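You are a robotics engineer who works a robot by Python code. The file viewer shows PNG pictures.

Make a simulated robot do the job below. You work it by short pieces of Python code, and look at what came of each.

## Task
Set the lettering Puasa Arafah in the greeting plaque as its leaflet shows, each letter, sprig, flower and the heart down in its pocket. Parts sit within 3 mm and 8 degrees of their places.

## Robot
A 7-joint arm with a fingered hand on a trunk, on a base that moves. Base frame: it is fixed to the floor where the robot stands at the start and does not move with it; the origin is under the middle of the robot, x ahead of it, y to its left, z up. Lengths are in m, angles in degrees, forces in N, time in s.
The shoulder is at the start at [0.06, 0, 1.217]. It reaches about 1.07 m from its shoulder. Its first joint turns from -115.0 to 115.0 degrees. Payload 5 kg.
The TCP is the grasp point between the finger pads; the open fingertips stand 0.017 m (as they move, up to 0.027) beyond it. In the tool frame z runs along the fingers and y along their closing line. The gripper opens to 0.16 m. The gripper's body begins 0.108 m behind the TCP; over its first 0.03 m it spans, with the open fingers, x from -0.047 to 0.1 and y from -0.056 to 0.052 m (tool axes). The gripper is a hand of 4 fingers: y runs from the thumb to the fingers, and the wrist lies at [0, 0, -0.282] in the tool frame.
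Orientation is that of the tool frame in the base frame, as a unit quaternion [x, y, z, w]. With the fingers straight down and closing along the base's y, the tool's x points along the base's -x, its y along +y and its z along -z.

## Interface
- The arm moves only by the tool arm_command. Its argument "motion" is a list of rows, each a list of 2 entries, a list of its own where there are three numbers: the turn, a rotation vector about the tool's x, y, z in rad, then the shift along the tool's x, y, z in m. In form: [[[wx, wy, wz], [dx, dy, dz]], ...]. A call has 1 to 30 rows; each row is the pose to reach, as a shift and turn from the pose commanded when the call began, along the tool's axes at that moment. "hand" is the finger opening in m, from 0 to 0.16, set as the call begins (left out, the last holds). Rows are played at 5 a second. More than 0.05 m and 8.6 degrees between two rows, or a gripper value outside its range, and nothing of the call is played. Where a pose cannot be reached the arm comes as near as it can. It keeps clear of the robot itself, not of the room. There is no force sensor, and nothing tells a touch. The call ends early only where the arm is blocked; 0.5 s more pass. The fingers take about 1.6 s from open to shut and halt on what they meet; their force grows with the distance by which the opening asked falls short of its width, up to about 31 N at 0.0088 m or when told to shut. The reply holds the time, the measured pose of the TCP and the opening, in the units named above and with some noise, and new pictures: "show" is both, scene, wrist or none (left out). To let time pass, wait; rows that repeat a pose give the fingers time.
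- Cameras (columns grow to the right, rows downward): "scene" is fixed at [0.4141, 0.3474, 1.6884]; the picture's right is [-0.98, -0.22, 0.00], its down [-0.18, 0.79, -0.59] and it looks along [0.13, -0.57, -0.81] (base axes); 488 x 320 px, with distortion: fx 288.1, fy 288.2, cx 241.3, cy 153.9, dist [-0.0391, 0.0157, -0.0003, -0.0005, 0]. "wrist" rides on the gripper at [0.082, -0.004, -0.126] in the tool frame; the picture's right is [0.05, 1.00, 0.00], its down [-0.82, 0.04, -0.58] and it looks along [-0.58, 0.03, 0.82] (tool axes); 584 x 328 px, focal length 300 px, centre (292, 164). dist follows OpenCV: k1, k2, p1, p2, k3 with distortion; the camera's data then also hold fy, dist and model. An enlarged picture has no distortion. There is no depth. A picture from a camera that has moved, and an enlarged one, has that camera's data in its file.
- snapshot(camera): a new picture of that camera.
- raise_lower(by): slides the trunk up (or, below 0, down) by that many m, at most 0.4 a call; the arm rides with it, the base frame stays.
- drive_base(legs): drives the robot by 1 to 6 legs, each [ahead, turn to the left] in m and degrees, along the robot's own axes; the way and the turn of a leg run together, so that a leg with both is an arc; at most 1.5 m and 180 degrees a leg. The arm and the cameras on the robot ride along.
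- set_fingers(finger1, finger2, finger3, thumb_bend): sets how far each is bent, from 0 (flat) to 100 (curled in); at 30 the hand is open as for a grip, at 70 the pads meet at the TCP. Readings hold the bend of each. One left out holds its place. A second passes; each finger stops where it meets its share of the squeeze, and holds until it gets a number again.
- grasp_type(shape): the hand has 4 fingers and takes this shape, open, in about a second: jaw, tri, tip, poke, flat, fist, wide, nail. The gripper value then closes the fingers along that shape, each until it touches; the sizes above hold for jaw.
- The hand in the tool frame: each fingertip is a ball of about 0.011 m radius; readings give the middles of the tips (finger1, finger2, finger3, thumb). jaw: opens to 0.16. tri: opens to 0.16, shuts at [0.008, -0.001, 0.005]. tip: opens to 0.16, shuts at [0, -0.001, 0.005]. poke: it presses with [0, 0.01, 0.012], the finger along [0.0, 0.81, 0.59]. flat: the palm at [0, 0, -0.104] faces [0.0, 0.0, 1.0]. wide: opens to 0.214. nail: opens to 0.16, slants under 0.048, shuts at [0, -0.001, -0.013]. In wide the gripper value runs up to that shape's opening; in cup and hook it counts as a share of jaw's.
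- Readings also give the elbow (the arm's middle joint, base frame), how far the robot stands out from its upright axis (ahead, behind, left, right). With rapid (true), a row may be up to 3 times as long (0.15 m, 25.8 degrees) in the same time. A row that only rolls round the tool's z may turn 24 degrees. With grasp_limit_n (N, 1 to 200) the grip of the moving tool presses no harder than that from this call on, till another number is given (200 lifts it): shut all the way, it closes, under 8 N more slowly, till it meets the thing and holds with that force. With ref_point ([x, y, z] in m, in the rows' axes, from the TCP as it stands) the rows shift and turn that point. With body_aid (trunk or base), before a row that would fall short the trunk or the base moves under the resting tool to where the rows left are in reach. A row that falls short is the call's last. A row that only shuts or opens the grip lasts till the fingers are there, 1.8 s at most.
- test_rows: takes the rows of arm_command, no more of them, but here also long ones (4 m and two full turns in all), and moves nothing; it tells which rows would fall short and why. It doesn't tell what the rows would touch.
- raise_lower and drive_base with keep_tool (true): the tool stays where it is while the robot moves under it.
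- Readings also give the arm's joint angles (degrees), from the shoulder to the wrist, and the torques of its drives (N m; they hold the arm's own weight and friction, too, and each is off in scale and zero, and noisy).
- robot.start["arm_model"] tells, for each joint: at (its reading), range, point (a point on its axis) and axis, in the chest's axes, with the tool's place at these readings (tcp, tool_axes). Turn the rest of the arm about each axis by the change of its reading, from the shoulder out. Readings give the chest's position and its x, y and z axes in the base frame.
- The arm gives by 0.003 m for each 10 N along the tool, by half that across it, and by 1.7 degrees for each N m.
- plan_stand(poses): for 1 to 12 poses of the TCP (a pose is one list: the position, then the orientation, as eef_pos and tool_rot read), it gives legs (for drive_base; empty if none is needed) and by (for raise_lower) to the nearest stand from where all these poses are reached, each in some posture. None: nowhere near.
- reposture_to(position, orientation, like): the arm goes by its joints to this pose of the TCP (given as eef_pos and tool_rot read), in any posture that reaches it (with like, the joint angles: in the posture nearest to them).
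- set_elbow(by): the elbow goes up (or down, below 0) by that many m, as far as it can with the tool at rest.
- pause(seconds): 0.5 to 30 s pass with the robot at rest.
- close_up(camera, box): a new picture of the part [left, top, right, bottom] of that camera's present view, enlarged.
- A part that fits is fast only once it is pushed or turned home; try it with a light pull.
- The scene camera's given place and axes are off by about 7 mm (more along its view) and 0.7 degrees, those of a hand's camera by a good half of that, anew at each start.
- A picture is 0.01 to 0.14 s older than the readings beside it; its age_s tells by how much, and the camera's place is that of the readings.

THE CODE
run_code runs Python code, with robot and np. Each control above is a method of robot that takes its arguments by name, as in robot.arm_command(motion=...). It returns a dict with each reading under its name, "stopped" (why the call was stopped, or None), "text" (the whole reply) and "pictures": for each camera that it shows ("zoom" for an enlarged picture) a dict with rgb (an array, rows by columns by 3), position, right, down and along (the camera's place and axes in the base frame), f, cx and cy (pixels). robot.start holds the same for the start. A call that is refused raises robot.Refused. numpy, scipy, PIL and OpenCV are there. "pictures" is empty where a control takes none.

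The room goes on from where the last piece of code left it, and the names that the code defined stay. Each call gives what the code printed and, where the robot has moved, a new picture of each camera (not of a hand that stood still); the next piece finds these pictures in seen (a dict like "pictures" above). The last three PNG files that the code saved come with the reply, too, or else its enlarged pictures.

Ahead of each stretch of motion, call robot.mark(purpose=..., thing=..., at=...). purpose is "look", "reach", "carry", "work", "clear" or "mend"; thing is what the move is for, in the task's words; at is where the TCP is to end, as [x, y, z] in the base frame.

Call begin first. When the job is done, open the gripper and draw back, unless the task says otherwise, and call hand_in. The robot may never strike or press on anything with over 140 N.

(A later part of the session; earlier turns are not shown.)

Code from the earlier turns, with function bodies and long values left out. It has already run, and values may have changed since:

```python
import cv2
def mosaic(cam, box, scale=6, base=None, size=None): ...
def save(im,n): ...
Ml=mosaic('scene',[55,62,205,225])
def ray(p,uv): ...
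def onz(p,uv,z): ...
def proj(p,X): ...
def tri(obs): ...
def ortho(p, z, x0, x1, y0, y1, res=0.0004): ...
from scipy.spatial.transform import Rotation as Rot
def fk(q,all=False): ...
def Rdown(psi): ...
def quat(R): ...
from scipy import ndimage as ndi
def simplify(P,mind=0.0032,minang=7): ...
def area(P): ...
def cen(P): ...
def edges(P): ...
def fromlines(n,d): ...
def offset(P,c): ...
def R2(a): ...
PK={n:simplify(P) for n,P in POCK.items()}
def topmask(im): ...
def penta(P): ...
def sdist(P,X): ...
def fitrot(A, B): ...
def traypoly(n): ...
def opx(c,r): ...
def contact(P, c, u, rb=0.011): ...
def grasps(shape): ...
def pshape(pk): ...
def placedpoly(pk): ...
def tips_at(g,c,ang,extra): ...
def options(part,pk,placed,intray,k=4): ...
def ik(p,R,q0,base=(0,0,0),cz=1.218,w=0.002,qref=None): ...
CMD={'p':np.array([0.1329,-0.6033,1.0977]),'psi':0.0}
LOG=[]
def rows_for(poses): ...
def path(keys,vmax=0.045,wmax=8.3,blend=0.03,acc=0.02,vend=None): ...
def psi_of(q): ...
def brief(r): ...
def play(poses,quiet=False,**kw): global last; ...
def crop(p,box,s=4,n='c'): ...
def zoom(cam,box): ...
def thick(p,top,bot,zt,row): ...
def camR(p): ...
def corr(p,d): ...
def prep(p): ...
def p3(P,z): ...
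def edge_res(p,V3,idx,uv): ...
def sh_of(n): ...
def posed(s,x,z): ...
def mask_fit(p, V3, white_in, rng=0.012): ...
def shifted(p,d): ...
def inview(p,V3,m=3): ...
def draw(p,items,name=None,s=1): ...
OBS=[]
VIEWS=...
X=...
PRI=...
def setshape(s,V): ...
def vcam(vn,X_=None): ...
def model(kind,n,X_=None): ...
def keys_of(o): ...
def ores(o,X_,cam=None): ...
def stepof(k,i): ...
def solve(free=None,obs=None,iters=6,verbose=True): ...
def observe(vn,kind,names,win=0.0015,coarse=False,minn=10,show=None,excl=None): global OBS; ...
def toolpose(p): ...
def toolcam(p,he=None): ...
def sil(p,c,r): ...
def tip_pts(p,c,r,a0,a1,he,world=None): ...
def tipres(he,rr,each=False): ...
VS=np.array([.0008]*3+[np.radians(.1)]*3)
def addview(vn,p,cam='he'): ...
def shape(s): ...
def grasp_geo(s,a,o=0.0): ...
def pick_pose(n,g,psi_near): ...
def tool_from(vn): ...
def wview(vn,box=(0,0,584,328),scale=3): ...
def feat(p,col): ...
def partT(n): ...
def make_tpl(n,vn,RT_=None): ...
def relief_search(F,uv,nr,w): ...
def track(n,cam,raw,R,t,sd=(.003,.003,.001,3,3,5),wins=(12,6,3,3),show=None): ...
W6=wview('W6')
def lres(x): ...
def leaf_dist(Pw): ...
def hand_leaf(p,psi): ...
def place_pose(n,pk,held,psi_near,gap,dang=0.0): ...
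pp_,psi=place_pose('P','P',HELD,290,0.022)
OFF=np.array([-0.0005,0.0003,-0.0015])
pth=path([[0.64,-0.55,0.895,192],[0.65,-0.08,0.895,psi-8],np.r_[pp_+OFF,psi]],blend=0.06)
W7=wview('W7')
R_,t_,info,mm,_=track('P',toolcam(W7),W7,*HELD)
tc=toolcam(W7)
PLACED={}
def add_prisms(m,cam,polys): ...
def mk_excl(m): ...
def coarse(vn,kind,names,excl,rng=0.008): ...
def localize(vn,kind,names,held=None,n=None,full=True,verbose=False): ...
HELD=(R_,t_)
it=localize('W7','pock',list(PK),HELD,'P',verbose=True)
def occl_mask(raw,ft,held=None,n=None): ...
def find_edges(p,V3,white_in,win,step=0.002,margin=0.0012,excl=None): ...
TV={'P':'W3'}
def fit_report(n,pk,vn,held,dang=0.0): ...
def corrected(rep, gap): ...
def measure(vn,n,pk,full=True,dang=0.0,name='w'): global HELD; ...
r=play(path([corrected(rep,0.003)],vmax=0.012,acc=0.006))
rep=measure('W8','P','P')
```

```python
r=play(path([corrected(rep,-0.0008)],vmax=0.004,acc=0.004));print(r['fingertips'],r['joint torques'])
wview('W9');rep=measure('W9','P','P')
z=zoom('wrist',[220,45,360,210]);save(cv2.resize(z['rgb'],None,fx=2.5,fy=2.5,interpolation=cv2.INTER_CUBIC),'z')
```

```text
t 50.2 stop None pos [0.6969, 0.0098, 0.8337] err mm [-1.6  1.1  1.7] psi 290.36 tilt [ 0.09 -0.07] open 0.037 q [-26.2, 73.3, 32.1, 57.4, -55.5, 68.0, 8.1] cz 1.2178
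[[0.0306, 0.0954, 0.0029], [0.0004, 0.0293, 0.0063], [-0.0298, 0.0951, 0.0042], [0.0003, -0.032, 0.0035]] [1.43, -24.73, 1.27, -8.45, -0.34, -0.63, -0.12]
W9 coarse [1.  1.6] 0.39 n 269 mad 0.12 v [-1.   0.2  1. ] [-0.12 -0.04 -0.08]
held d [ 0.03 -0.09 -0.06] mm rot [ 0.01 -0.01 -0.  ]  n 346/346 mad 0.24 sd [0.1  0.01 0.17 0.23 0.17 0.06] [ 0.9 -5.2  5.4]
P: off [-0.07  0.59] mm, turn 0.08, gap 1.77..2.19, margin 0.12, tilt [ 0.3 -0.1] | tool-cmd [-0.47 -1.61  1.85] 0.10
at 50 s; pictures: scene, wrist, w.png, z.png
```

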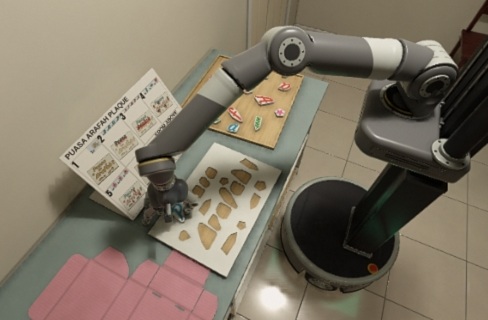

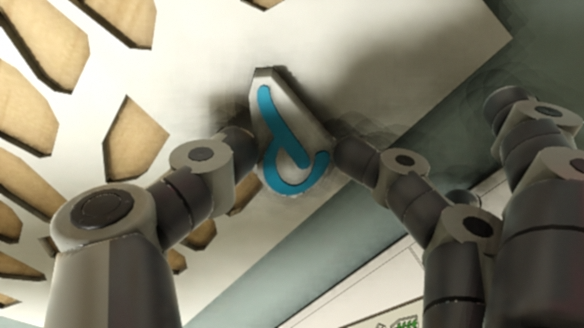

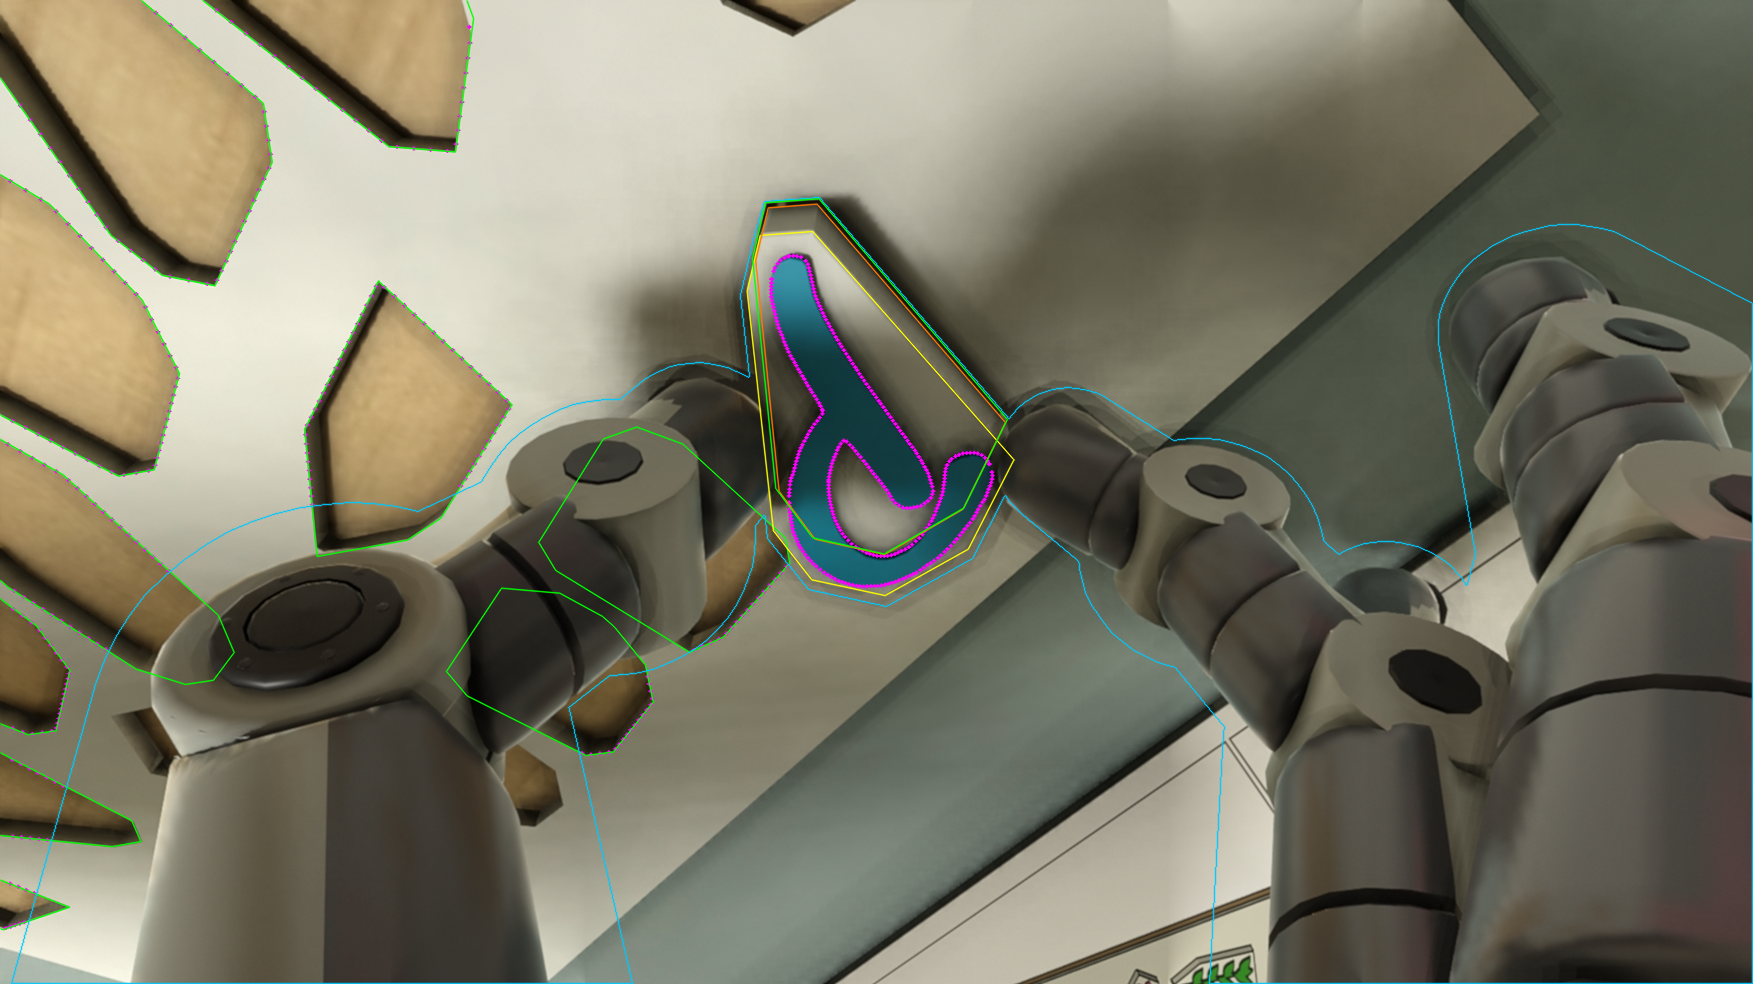

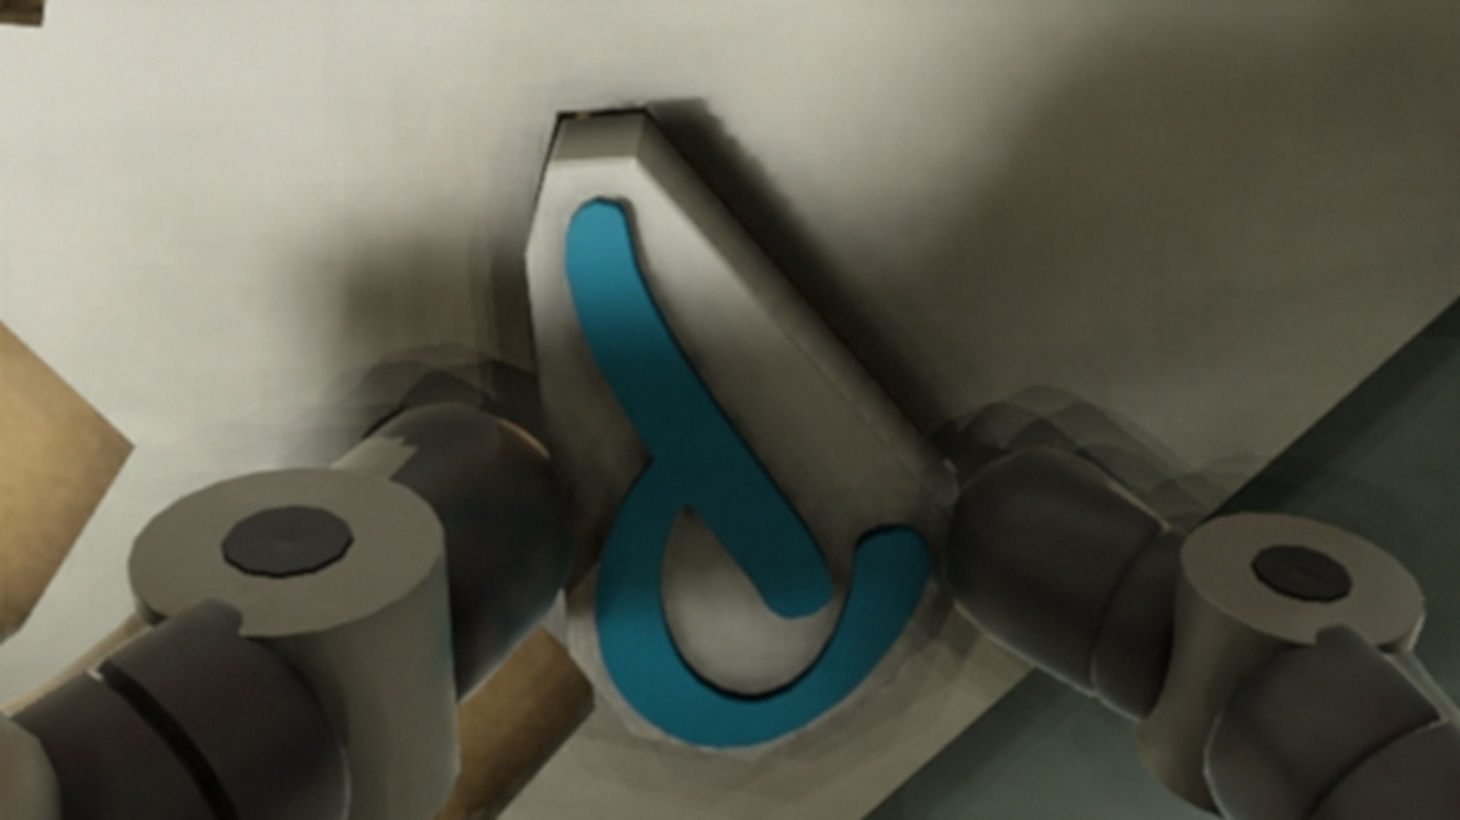

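```python
for c,l in LOG[-6:]:print(l['t'],l['joint torques'],np.round((np.array(l['eef_pos'])-c['p'])*1000,1))
wview('W10');rep=measure('W10','P','P')
print(np.abs(VIEWS['W10']['p']['rgb'].astype(int)-VIEWS['W9']['p']['rgb']).mean(),toolpose(VIEWS['W9']['p'])[0],toolpose(VIEWS['W10']['p'])[0])
a=mosaic('scene',[130,160,211,235],scale=6);save(cv2.resize(a['rgb'],None,fx=2,fy=2,interpolation=cv2.INTER_CUBIC),'w')
```

```text
41.8 [0.9, -25.11, -0.18, -8.81, 0.13, -0.5, 0.15] [ 0.9 -0.1  0.5]
43.0 [1.07, -24.96, -0.26, -9.6, 0.05, -0.4, 0.14] [ 0.7  0.3 -0.3]
44.5 [0.66, -24.07, -1.25, -9.71, -0.13, -0.33, 0.01] [ 0.2  1.  -1. ]
48.6 [0.98, -27.55, 1.67, -9.05, 0.01, -0.48, 0.04] [ 0.1 -1.1 -1.4]
49.6 [0.87, -27.31, 2.47, -9.24, 0.03, -0.55, 0.11] [-0.9  0.5 -0.5]
50.2 [1.43, -24.73, 1.27, -8.45, -0.34, -0.63, -0.12] [-1.6  1.1  1.7]
W10 coarse [0.4 1. ] 0.4 n 272 mad 0.11 v [-0.8  0.1  0.8] [-0.1  -0.04 -0.07]
held d [ 0.01 -0.07 -0.03] mm rot [ 0.01 -0.02 -0.  ]  n 346/346 mad 0.24 sd [0.1  0.01 0.17 0.23 0.17 0.06] [ 0.9 -5.3  5.3]
P: off [-0.08  0.61] mm, turn 0.08, gap 1.81..2.22, margin 0.10, tilt [ 0.3 -0.1] | tool-cmd [-0.34 -1.36  1.91] 0.10
6.394205172085948 [0.6987 0.0084 0.8344] [0.6987 0.0084 0.8344]
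at 50 s; pictures: w.png
```

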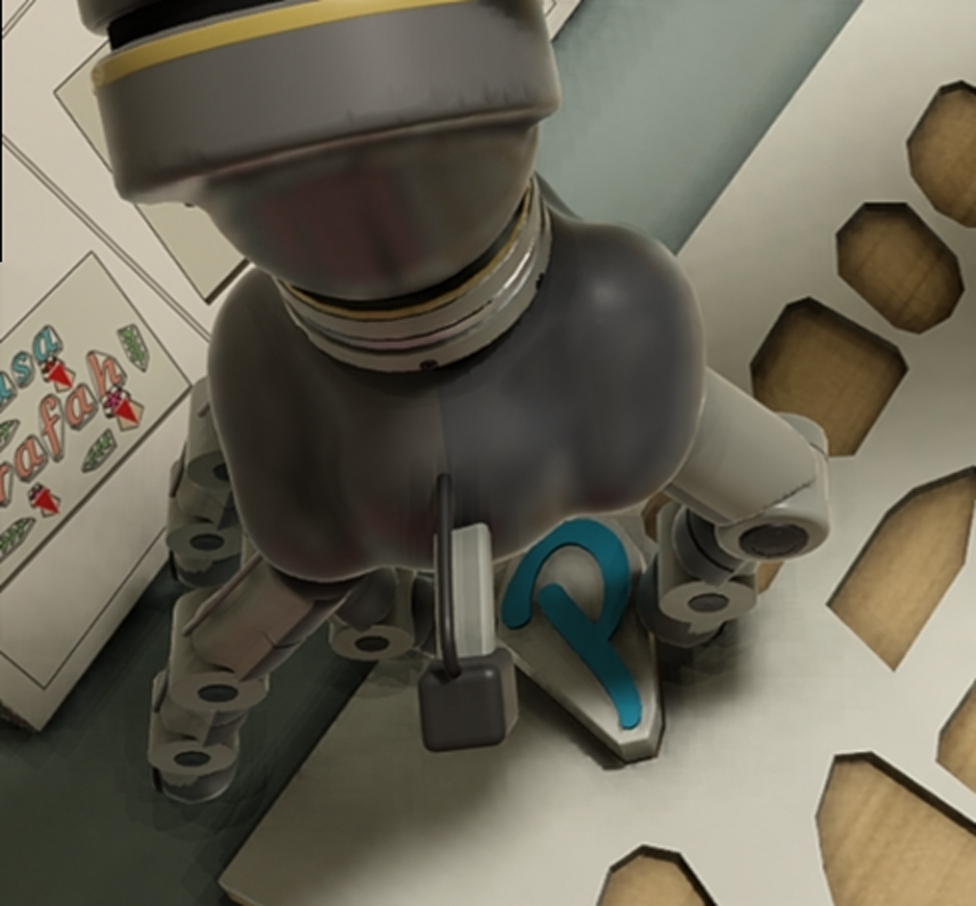

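```python
r=robot.pause(seconds=0.5);last=r;brief(r);print(r['joint torques'],r['fingertips'])
wview('W11');rep=measure('W11','P','P')
def wrench(r,tau0):
    q=np.array(r['joint angles']);C=np.array(r['chest axes']).T;p0,R0=fk(q);J=np.zeros((6,7))
    for i in range(7):
        d=np.zeros(7);d[i]=0.01;p1,R1=fk(q+d);J[:3,i]=C@(p1-p0)/np.radians(0.01);J[3:,i]=C@Rot.from_matrix(R1@R0.T).as_rotvec()/np.radians(0.01)
    dt=np.array(r['joint torques'])-tau0
    return -np.linalg.lstsq(J.T,dt,rcond=None)[0],J
w,J=wrench(r,np.array(LOG[-2][1]['joint torques']));print(w,J[2])
```

```text
t 50.7 stop None pos [0.6969, 0.0097, 0.8337] err mm [-1.6  1.   1.7] psi 290.36 tilt [-0.09  0.07] open 0.037 q [-26.2, 73.4, 32.1, 57.4, -55.5, 68.1, 8.0] cz 1.2177
[1.13, -25.42, 0.65, -7.89, -0.3, -0.58, 0.03] [[0.0306, 0.0954, 0.0029], [0.0004, 0.0293, 0.0063], [-0.0298, 0.0951, 0.0042], [0.0003, -0.032, 0.0035]]
W11 coarse [0.4 1. ] 0.4 n 272 mad 0.09 v [-0.7  0.1  0.7] [-0.07 -0.04 -0.06]
held d [ 0.01 -0.02 -0.04] mm rot [ 0.04 -0.01 -0.02]  n 346/346 mad 0.24 sd [0.1  0.01 0.17 0.23 0.17 0.06] [ 0.9 -5.3  5.3]
P: off [-0.1   0.57] mm, turn 0.06, gap 1.75..2.29, margin 0.12, tilt [ 0.4 -0.2] | tool-cmd [-0.27 -1.26  1.91] 0.06
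[2.844  2.2529 2.5359 0.1722 1.1561 0.0154] [ 0.0002 -0.69    0.1781 -0.2875  0.0002  0.     -0.    ]
at 51 s; pictures: scene, wrist, w.png
```

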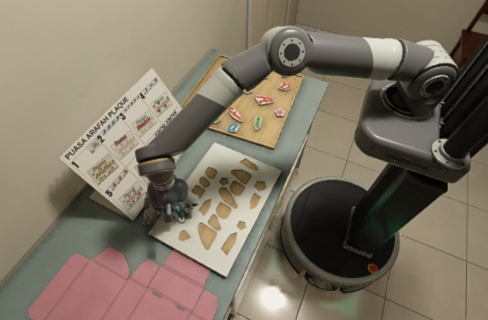

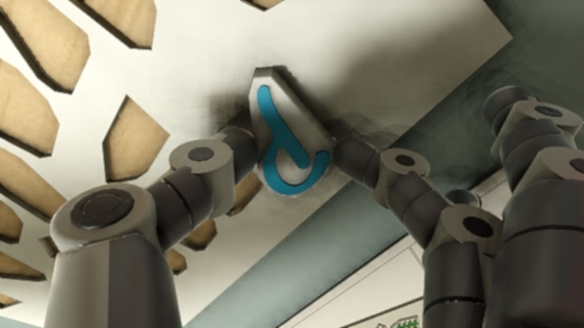

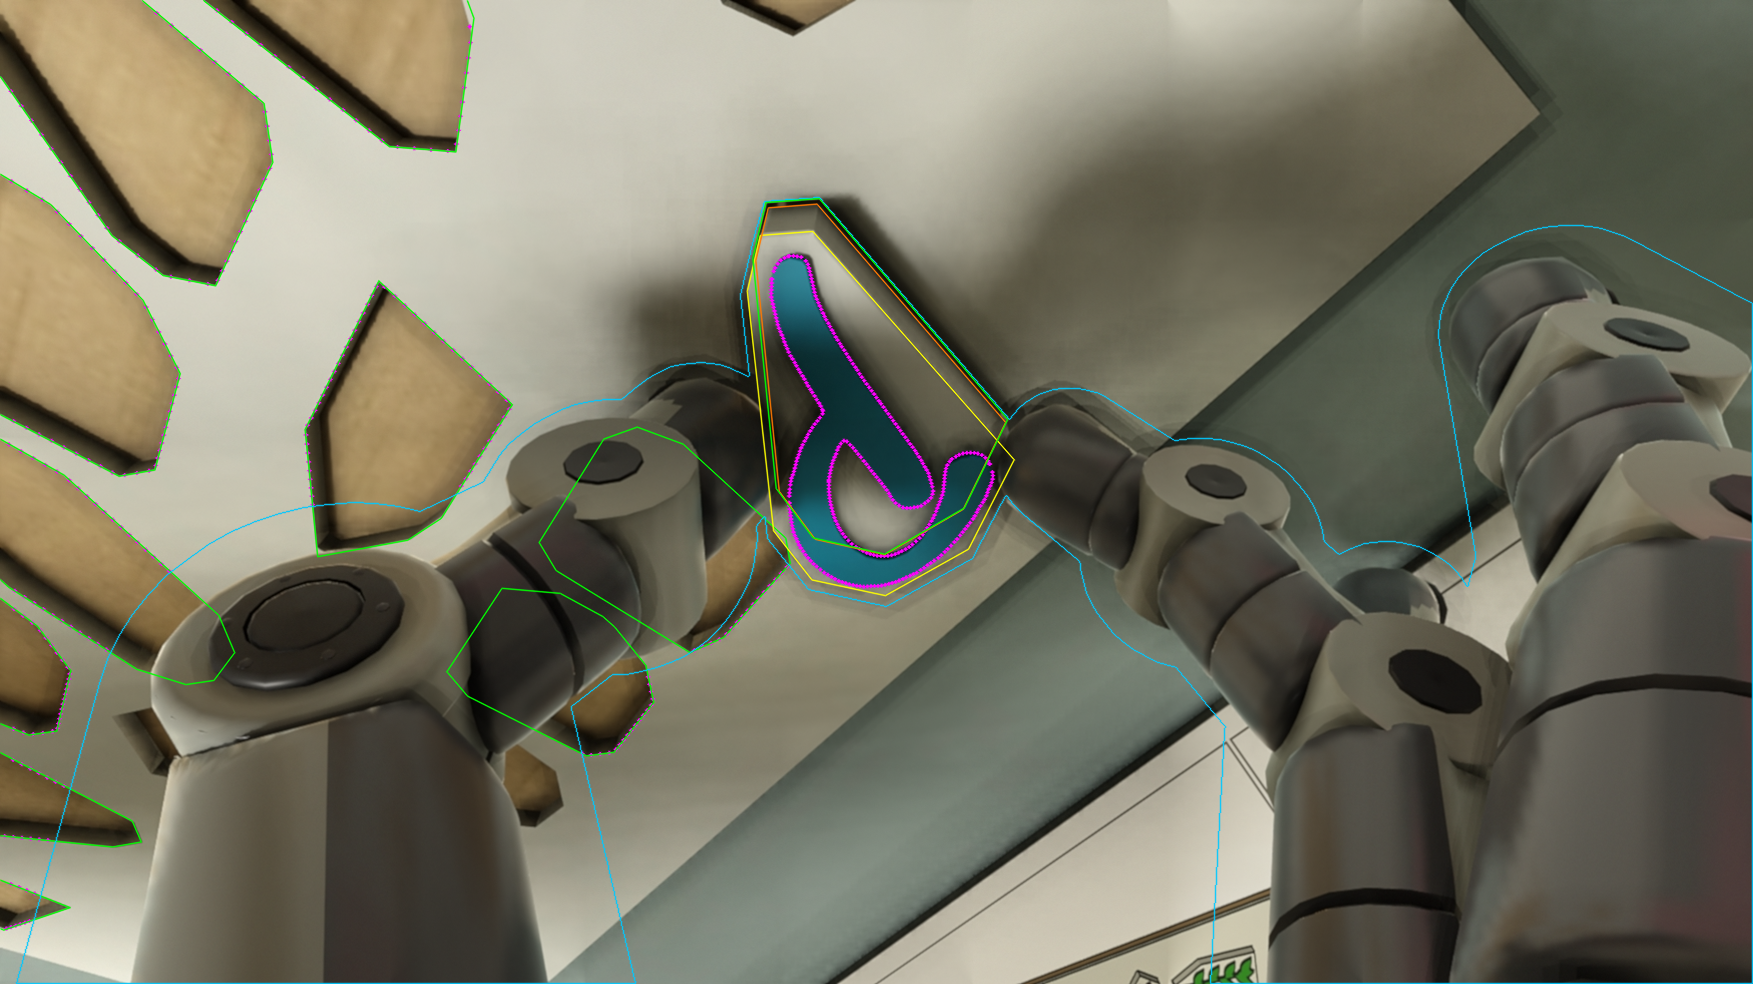

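```python
OBS=[o for o in OBS if o[0] not in('W9','W10')]
SD=solve(iters=6)
for vn in('W3','W4','W5'):print(vn,tool_from(vn)[0][2]-X['zt'][0]+0.012,np.degrees(tool_from(vn)[2][:2,2]),VIEWS[vn].get('r',{}).get('eef_pos'))
for vn in('W7','W8','W11'):print(vn,tool_from(vn)[0][2]-X['zp'][0],np.degrees(tool_from(vn)[2][:2,2]),VIEWS[vn]['r']['eef_pos'])
Ml2=mosaic('scene',[55,62,205,225])
a=Ml['rgb'].astype(int);b=Ml2['rgb'].astype(int);save(np.clip(128+(a-b)*2,0,255).astype(np.uint8),'d')
z=zoom('wrist',[180,105,277,160]);z2=zoom('wrist',[300,105,397,160])
g=lambda im:(255*np.clip(im/160.,0,1)**0.7).astype(np.uint8)
save(np.vstack([cv2.resize(g(t['rgb'][:328,:580]),None,fx=2,fy=2,interpolation=cv2.INTER_CUBIC) for t in(z,z2)]),'z')
```

```text
n 6864 mad 0.23
he [-3.24 -3.03  3.83] [-0.125  0.003 -0.15 ] sd [0.41 0.58 0.89] [0.04 0.05 0.06]
sc [3.94 0.   5.67] [-0.019  0.131 -0.161] sd [0.98 0.84 1.43] [0.03 0.04 0.05]
zt [0.82207] [0.00099]
zp [0.81454] [0.00099]
c [0.00067] [3e-05]
b [0.26349] [0.03165]
v_Mw [ 1.02 -0.72  0.85] [0.06  0.105 0.105] sd [0.65 0.57 0.53] [0.04 0.04 0.04]
v_W1 [ 0.51 -0.45 -0.05] [0.121 0.075 0.038] sd [0.37 0.4  0.31] [0.05 0.04 0.04]
v_W2 [ 0.78 -0.51 -0.09] [ 0.085  0.    -0.071] sd [0.37 0.4  0.31] [0.05 0.04 0.04]
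v_W3 [-0.61  0.12 -1.35] [-0.013  0.061  0.07 ] sd [0.35 0.34 0.31] [0.04 0.04 0.04]
v_W4 [-0.95  0.72 -0.65] [0.06  0.074 0.026] sd [0.36 0.35 0.32] [0.04 0.04 0.04]
v_W5 [-0.82  1.43 -1.12] [ 0.148 -0.021  0.007] sd [0.36 0.36 0.32] [0.05 0.04 0.04]
v_W6 [0. 0. 0.] [0. 0. 0.] sd [0.8 0.8 0.8] [0.1 0.1 0.1]
v_W7 [-0.47 -0.78  0.76] [-0.179 -0.189 -0.057] sd [0.43 0.4  0.35] [0.05 0.05 0.04]
v_W8 [0.1  0.6  1.13] [-0.189 -0.059 -0.053] sd [0.43 0.4  0.35] [0.05 0.05 0.04]
v_W9 [0. 0. 0.] [0. 0. 0.] sd [0.8 0.8 0.8] [0.1 0.1 0.1]
v_W10 [0. 0. 0.] [0. 0. 0.] sd [0.8 0.8 0.8] [0.1 0.1 0.1]
v_W11 [-0.99  0.21  0.96] [-0.101 -0.047 -0.075] sd [0.43 0.4  0.35] [0.05 0.05 0.04]
W3 0.05499548151642873 [ 0.0056 -0.1219] None
W4 0.019428064166580484 [-0.0338 -0.0987] [0.6618, -0.6407, 0.8286]
W5 0.017936986867803085 [-0.0492 -0.1144] [0.6616, -0.6403, 0.8268]
W7 0.03659450276828058 [ 0.0679 -0.2066] [0.6964, 0.0021, 0.8515]
W8 0.021518869906363536 [ 0.1101 -0.1328] [0.6974, 0.0098, 0.8364]
W11 0.01928162456917748 [ 0.0232 -0.0541] [0.6969, 0.0097, 0.8337]
at 51 s; pictures: d.png, z.png
```

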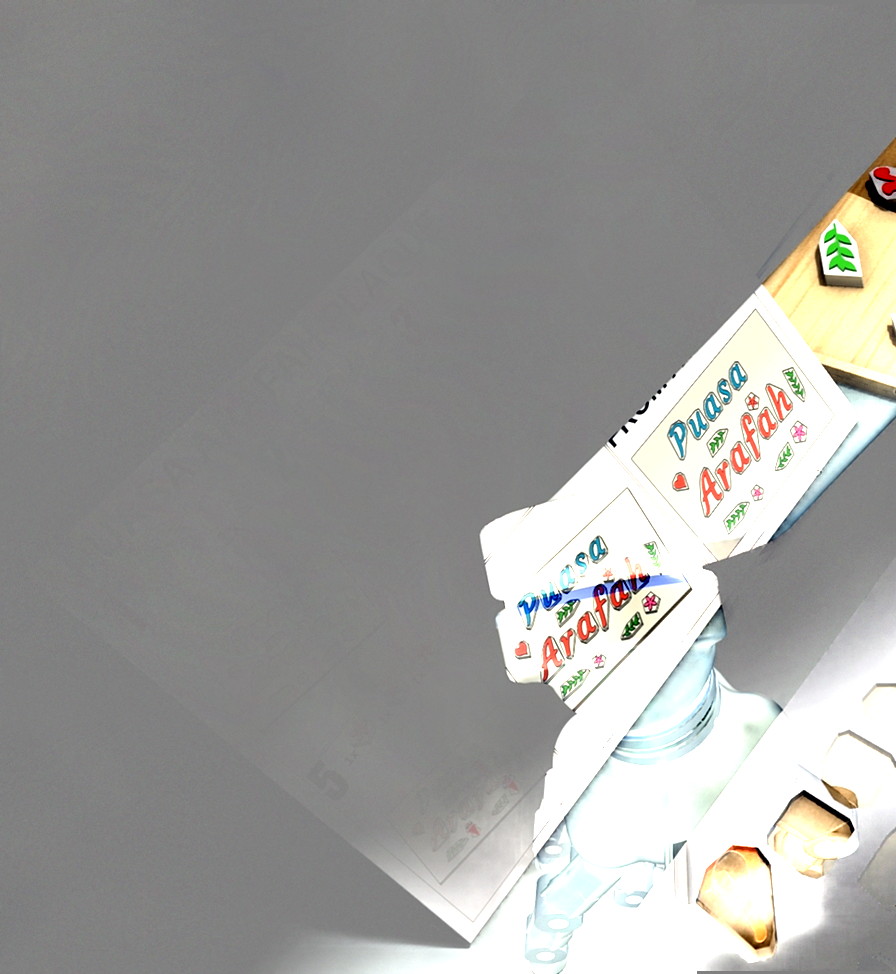

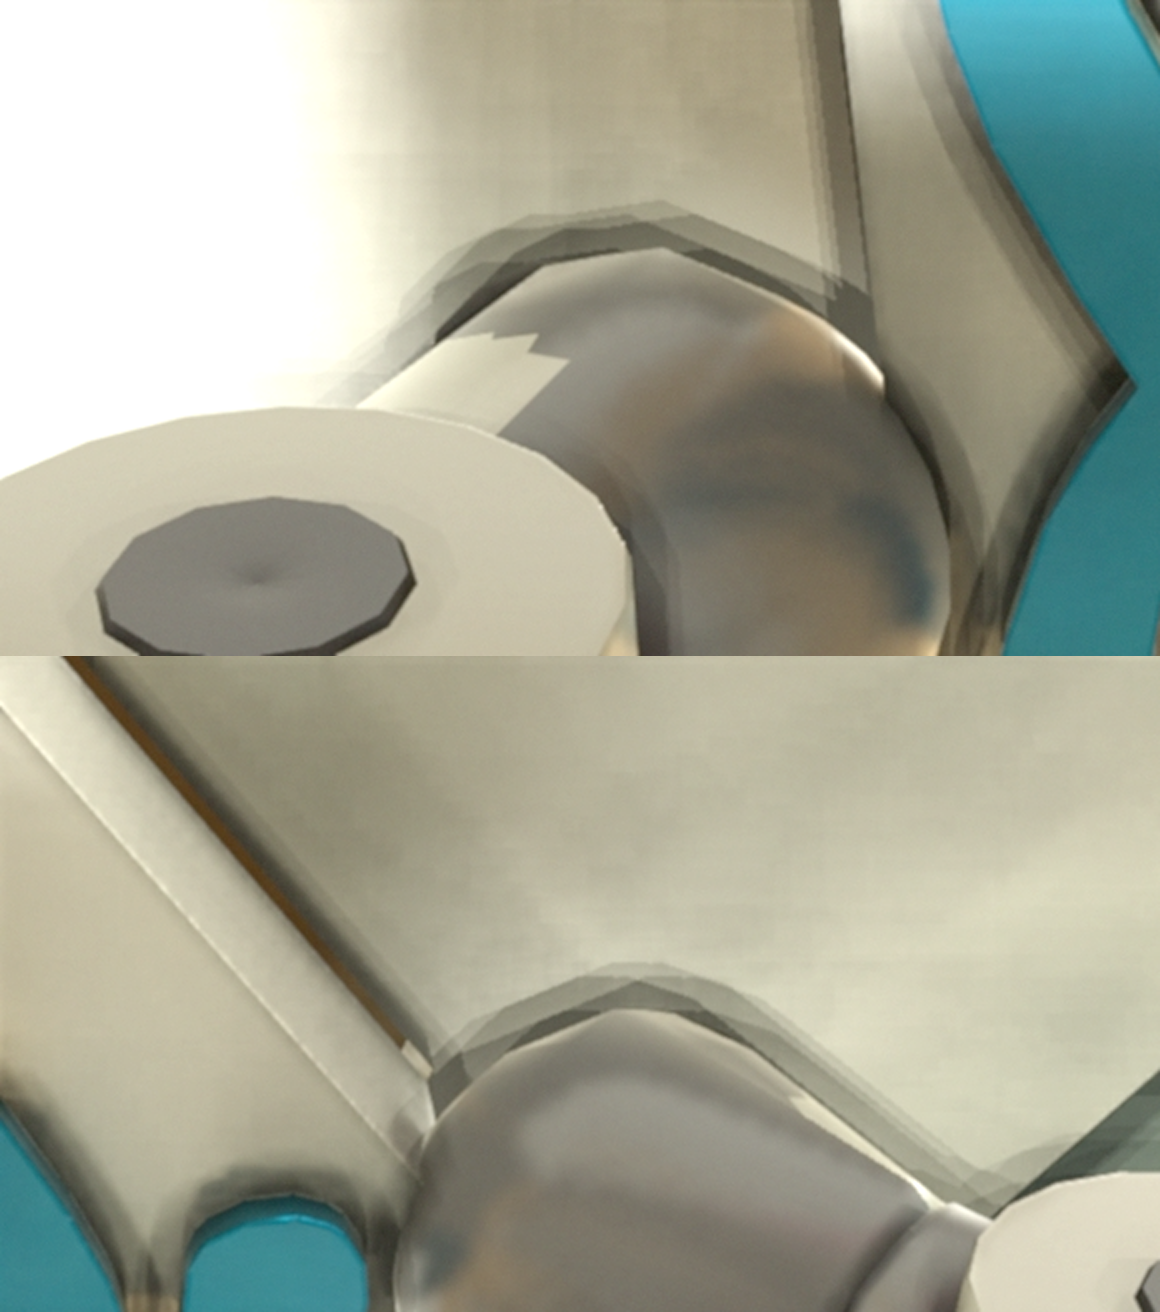

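```python
t_=corrected(rep,0.0);print(t_-np.r_[CMD['p'],CMD['psi']])
r=play([t_,t_]);print(r['joint torques'],r['fingertips'])
wview('W12');rep=measure('W12','P','P',full=False)
```

```text
[ 0.0001 -0.0006 -0.002  -0.0629]
t 51.2 stop None pos [0.697, 0.0097, 0.8336] err mm [-1.6  1.5  3.6] psi 290.36 tilt [-0.09  0.07] open 0.0368 q [-26.2, 73.5, 32.1, 57.2, -55.4, 68.2, 7.9] cz 1.2178
[0.49, -22.38, 0.21, -7.58, -0.34, -0.72, 0.02] [[0.0306, 0.0954, 0.0029], [0.0004, 0.0293, 0.0063], [-0.0298, 0.0951, 0.0042], [0.0003, -0.032, 0.0035]]
W12 coarse [-0.8  1. ] 0.39 n 273 mad 0.13 v [-0.1  0.5  1.1] [-0.12 -0.05  0.03]
held d [0.01 0.11 0.02] mm rot [-0.03  0.03  0.01]  n 346/346 mad 0.23 sd [0.1  0.01 0.17 0.23 0.17 0.06] [ 0.9 -5.2  5.3]
P: off [-0.08  0.55] mm, turn 0.05, gap 1.65..2.22, margin 0.15, tilt [ 0.5 -0.2] | tool-cmd [-0.56 -1.11  3.7 ] 0.12
at 51 s; pictures: scene, wrist, w.png
```

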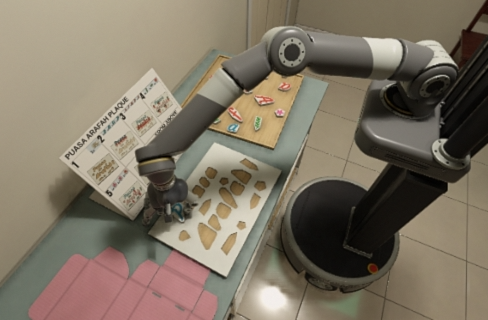

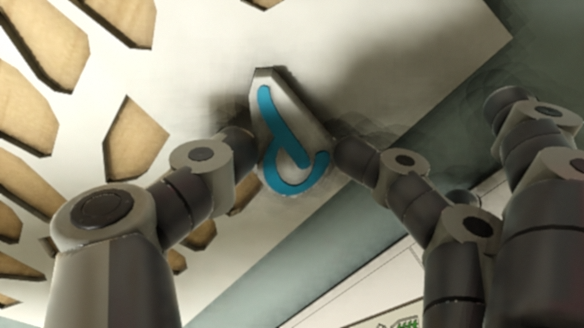

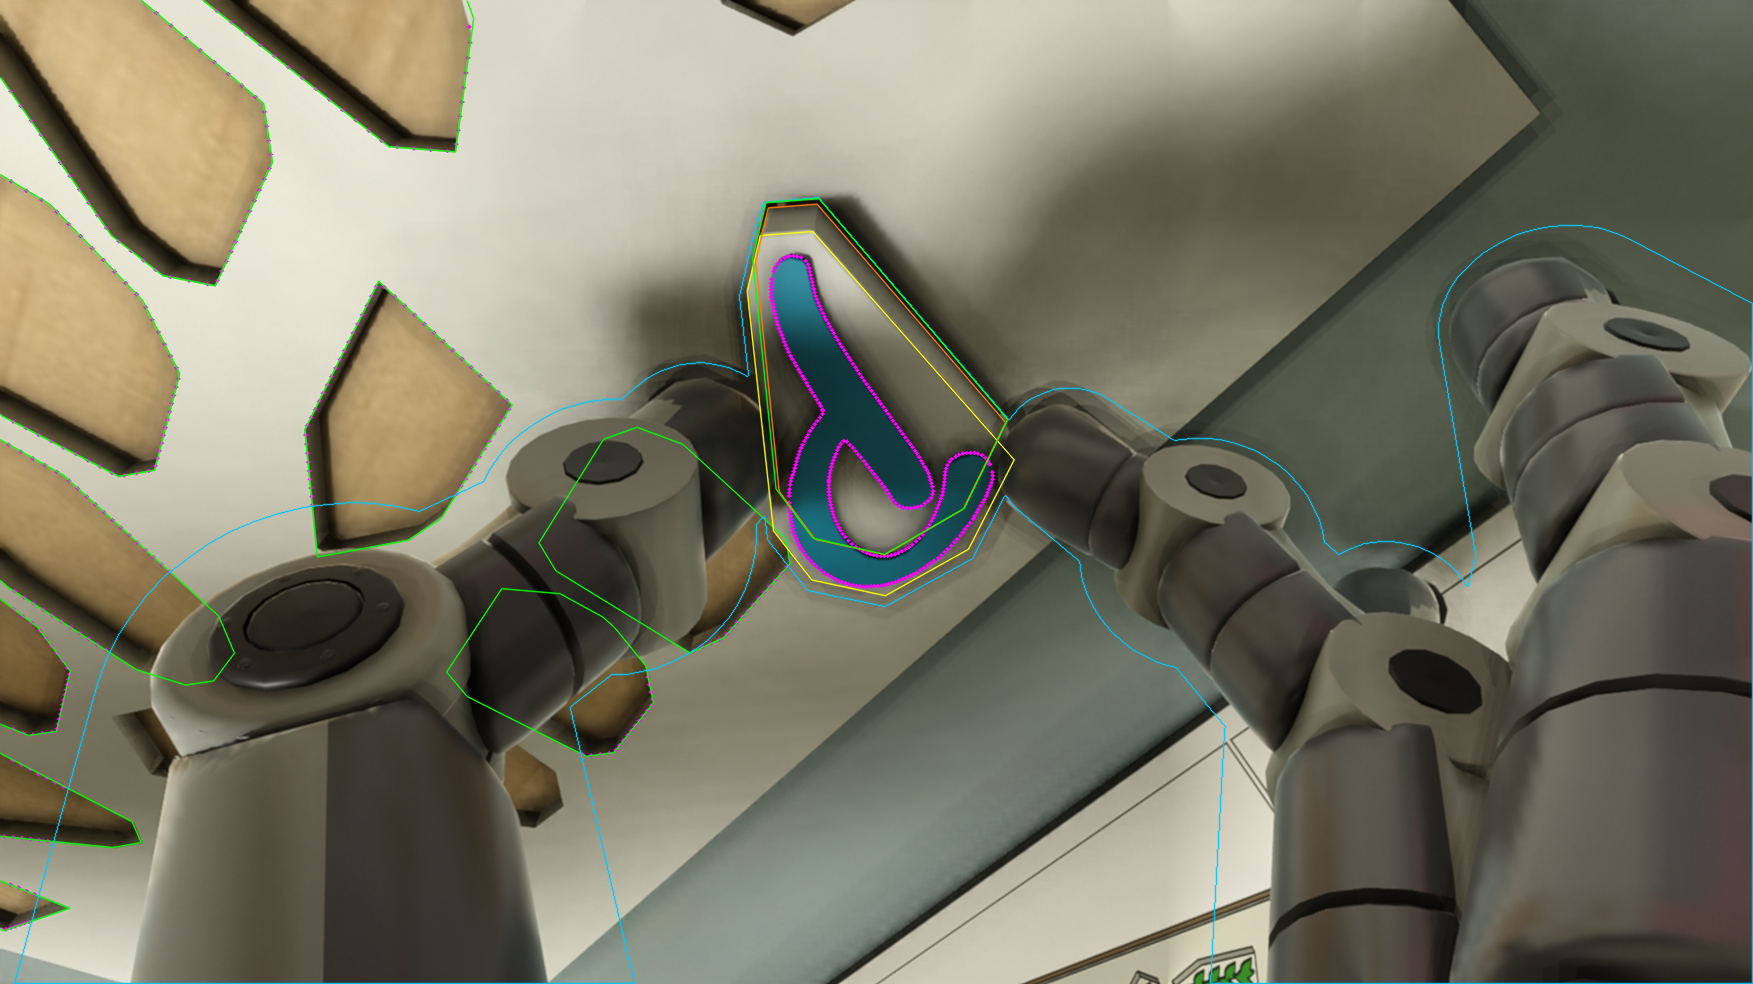

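```python
S=shape('P');n_,d_,L_=edges(S)
import matplotlib;matplotlib.use('Agg');import matplotlib.pyplot as plt
fig,ax=plt.subplots(2,2,figsize=(14,8));ax=ax.ravel()
for a,vn in zip(ax,('W6','W7','W12','W4')):
    raw=VIEWS[vn]['p'];im=raw['rgb'].astype(np.float32)
    if vn=='W4':cam=vcam(vn);R_,t_=partT('P')
    else: cam=toolcam(raw);R_,t_,info,_,_=track('P',cam,raw,*HELD);print(vn,t_*1000)
    for i in range(len(S)):
        mid=np.r_[(S[i]+S[(i+1)%len(S)])/2,0]@R_.T+t_;N=R_@np.r_[n_[i],0]
        if (cam['position']-mid)@N<0.04:continue
        hs=np.arange(-4,20,0.1);E=S[i]+np.outer(np.linspace(0.2,0.8,15),S[(i+1)%len(S)]-S[i])
        pr=[]
        for h in hs:
            uv=proj(cam,p3(E,-h/1000)@R_.T+t_).astype(np.float32);pr.append(cv2.remap(im,uv[None,:,0],uv[None,:,1],cv2.INTER_LINEAR)[0].mean(0))
        a.plot(hs,np.array(pr)[:,2],label='e%d L%.0f'%(i,L_[i]*1000))
    a.set_title(vn);a.legend();a.grid();a.set_xticks(range(-4,21,2))
plt.tight_layout();plt.savefig('pl.png',dpi=90);plt.close()
```

```text
Traceback (most recent call last):
  File "code37", line 3, in <module>
    import matplotlib;matplotlib.use('Agg');import matplotlib.pyplot as plt
    ^^^^^^^^^^^^^^^^^
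ModuleNotFoundError: No module named 'matplotlib'
at 51 s; pictures: none, as the robot has not moved
```

```python
for vn in ('W6','W7','W12','W4','W3'):
    raw=VIEWS[vn]['p'];im=raw['rgb'].astype(np.float32)
    if vn in('W4','W3'):cam=vcam(vn);R_,t_=partT('P')
    else: cam=toolcam(raw);R_,t_,info,_,_=track('P',cam,raw,*HELD);print(vn,t_*1000)
    for i in range(len(S)):
        mid=np.r_[(S[i]+S[(i+1)%len(S)])/2,0]@R_.T+t_;N=R_@np.r_[n_[i],0]
        if (cam['position']-mid)@N<0.04:continue
        hs=np.arange(-4,22,0.1);E=S[i]+np.outer(np.linspace(0.2,0.8,15),S[(i+1)%len(S)]-S[i]);pr=[]
        for h in hs:
            uv=proj(cam,p3(E,-h/1000)@R_.T+t_).astype(np.float32);pr.append(cv2.remap(im,uv[None,:,0],uv[None,:,1],cv2.INTER_LINEAR)[0].mean(0))
        g=ndi.gaussian_filter1d(np.array(pr)[:,2],2,order=1);a=np.abs(g)
        print(vn,'e%d L%.0f'%(i,L_[i]*1000),[(round(hs[j],1),round(float(g[j]*10))) for j in range(1,len(g)-1) if a[j]>a[j-1] and a[j]>=a[j+1] and a[j]>0.5])
```

```text
W6 [ 0.6174 -5.34    5.4608]
W6 e2 L8 [(np.float64(0.1), 56), (np.float64(1.1), -14), (np.float64(12.1), -65)]
W7 [ 0.8452 -5.2646  5.4104]
W7 e2 L8 [(np.float64(-0.7), -18), (np.float64(1.1), -62), (np.float64(11.0), 7), (np.float64(12.3), -33)]
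W12 [ 0.8852 -5.2233  5.313 ]
W12 e2 L8 [(np.float64(-0.7), -17), (np.float64(1.0), -57), (np.float64(9.8), -12), (np.float64(12.1), -24), (np.float64(14.4), 82), (np.float64(17.0), 8), (np.float64(18.0), 8)]
W4 e2 L8 [(np.float64(0.8), -11), (np.float64(10.2), -7), (np.float64(12.3), -21), (np.float64(20.3), 5)]
W3 e2 L8 [(np.float64(-1.3), -6), (np.float64(0.9), -8), (np.float64(9.9), -5), (np.float64(12.3), -14)]
at 51 s; pictures: none, as the robot has not moved
```

```python
c8=VIEWS['W8']['cmd'];t_=np.r_[c8['p']+[0.00019,-0.00055,-0.0014],c8['psi']-0.09];print(t_-np.r_[CMD['p'],CMD['psi']])
robot.mark(purpose='carry',thing='letter P',at=t_[:3].tolist())
r=play([t_,t_]);print(r['joint torques'],r['fingertips'])
wview('W13');rep=measure('W13','P','P',full=False)
```

```text
[-0.0001  0.0006  0.0054  0.0587]
t 51.9 stop None pos [0.6984, 0.0087, 0.8364] err mm [-0.1 -0.1  0.9] psi 290.46 tilt [0.16 0.03] open 0.0368 q [-26.2, 73.0, 32.0, 57.6, -55.4, 68.0, 8.1] cz 1.2176
[1.28, -27.38, 1.16, -8.66, 0.01, -0.51, 0.01] [[0.0306, 0.0954, 0.0029], [0.0004, 0.0293, 0.0063], [-0.0298, 0.0951, 0.0042], [0.0003, -0.032, 0.0035]]
W13 coarse [-0.2  1.6] 0.38 n 272 mad 0.11 v [ 0.4  0.3 -0. ] [-0.09 -0.1  -0.08]
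held d [ 0.   -0.04  0.07] mm rot [-0.03  0.   -0.01]  n 346/346 mad 0.24 sd [0.1  0.01 0.17 0.23 0.17 0.06] [ 0.9 -5.3  5.4]
P: off [0.1  0.42] mm, turn 0.10, gap 3.54..3.90, margin 0.22, tilt [ 0.3 -0.1] | tool-cmd [-0.29 -1.78  0.14] 0.10
at 52 s; pictures: scene, wrist, w.png
```

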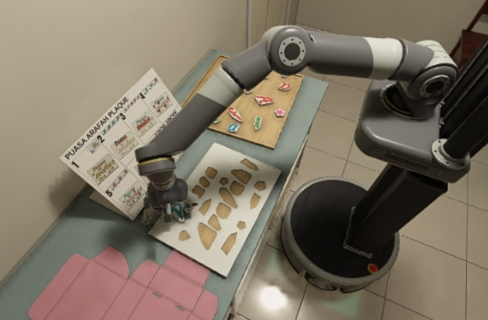

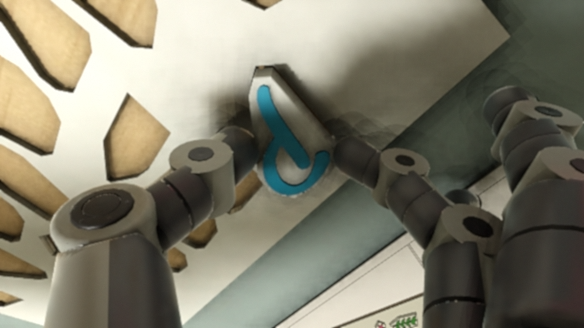

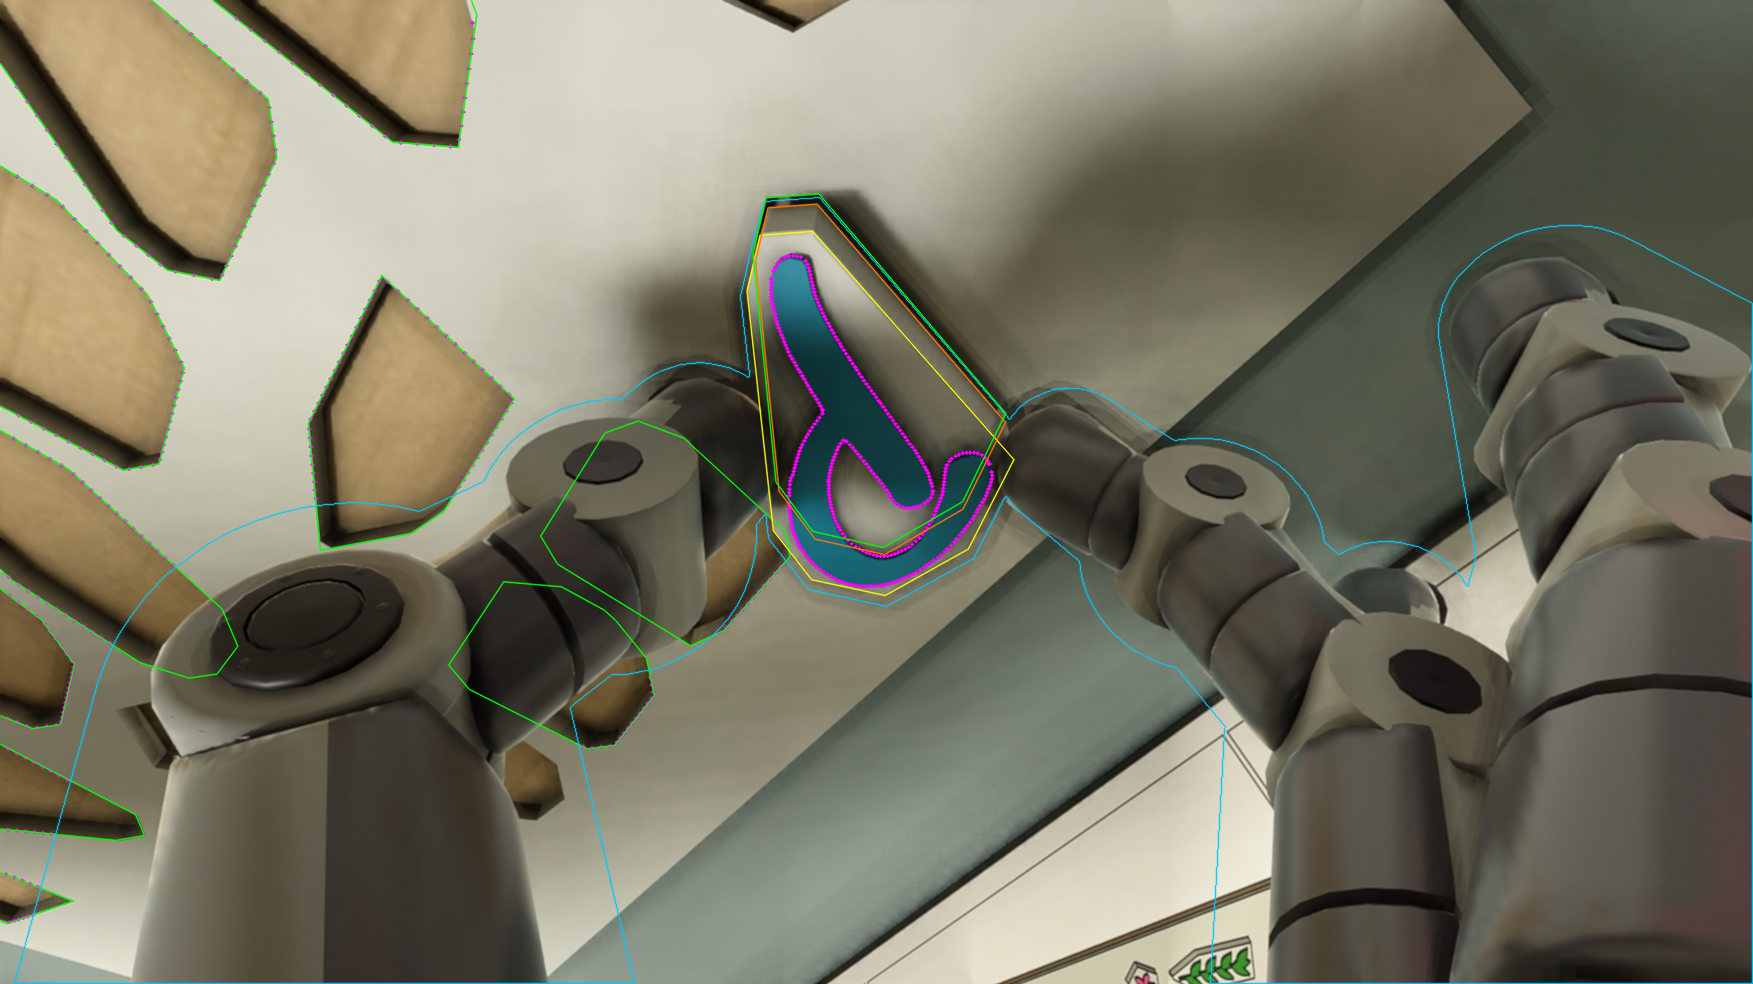

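```python
t_=corrected(rep,0.0023);print(t_-np.r_[CMD['p'],CMD['psi']])
r=play([t_,t_]);print(r['joint torques'],r['fingertips'])
wview('W14');rep=measure('W14','P','P',full=False)
```

```text
[-0.0001 -0.0004 -0.0014 -0.0964]
t 52.4 stop None pos [0.6987, 0.0095, 0.8335] err mm [ 0.3  1.2 -0.6] psi 290.46 tilt [0.16 0.03] open 0.0368 q [-26.3, 73.3, 31.9, 57.4, -55.4, 68.0, 8.0] cz 1.2177
[1.09, -26.21, 1.51, -9.46, 0.04, -0.43, 0.01] [[0.0306, 0.0954, 0.0029], [0.0004, 0.0293, 0.0063], [-0.0298, 0.0951, 0.0042], [0.0003, -0.032, 0.0035]]
W14 coarse [0.4 2.2] 0.39 n 266 mad 0.13 v [-1.   0.9  1.3] [-0.08 -0.15 -0.01]
held d [ 0. -0. -0.] mm rot [-0.04 -0.    0.  ]  n 346/346 mad 0.25 sd [0.1  0.01 0.17 0.23 0.17 0.06] [ 0.9 -5.3  5.4]
P: off [0.61 0.45] mm, turn 0.11, gap 1.98..2.32, margin -0.04, tilt [ 0.3 -0.1] | tool-cmd [ 0.31 -1.33 -0.04] 0.21
at 52 s; pictures: scene, wrist, w.png
```

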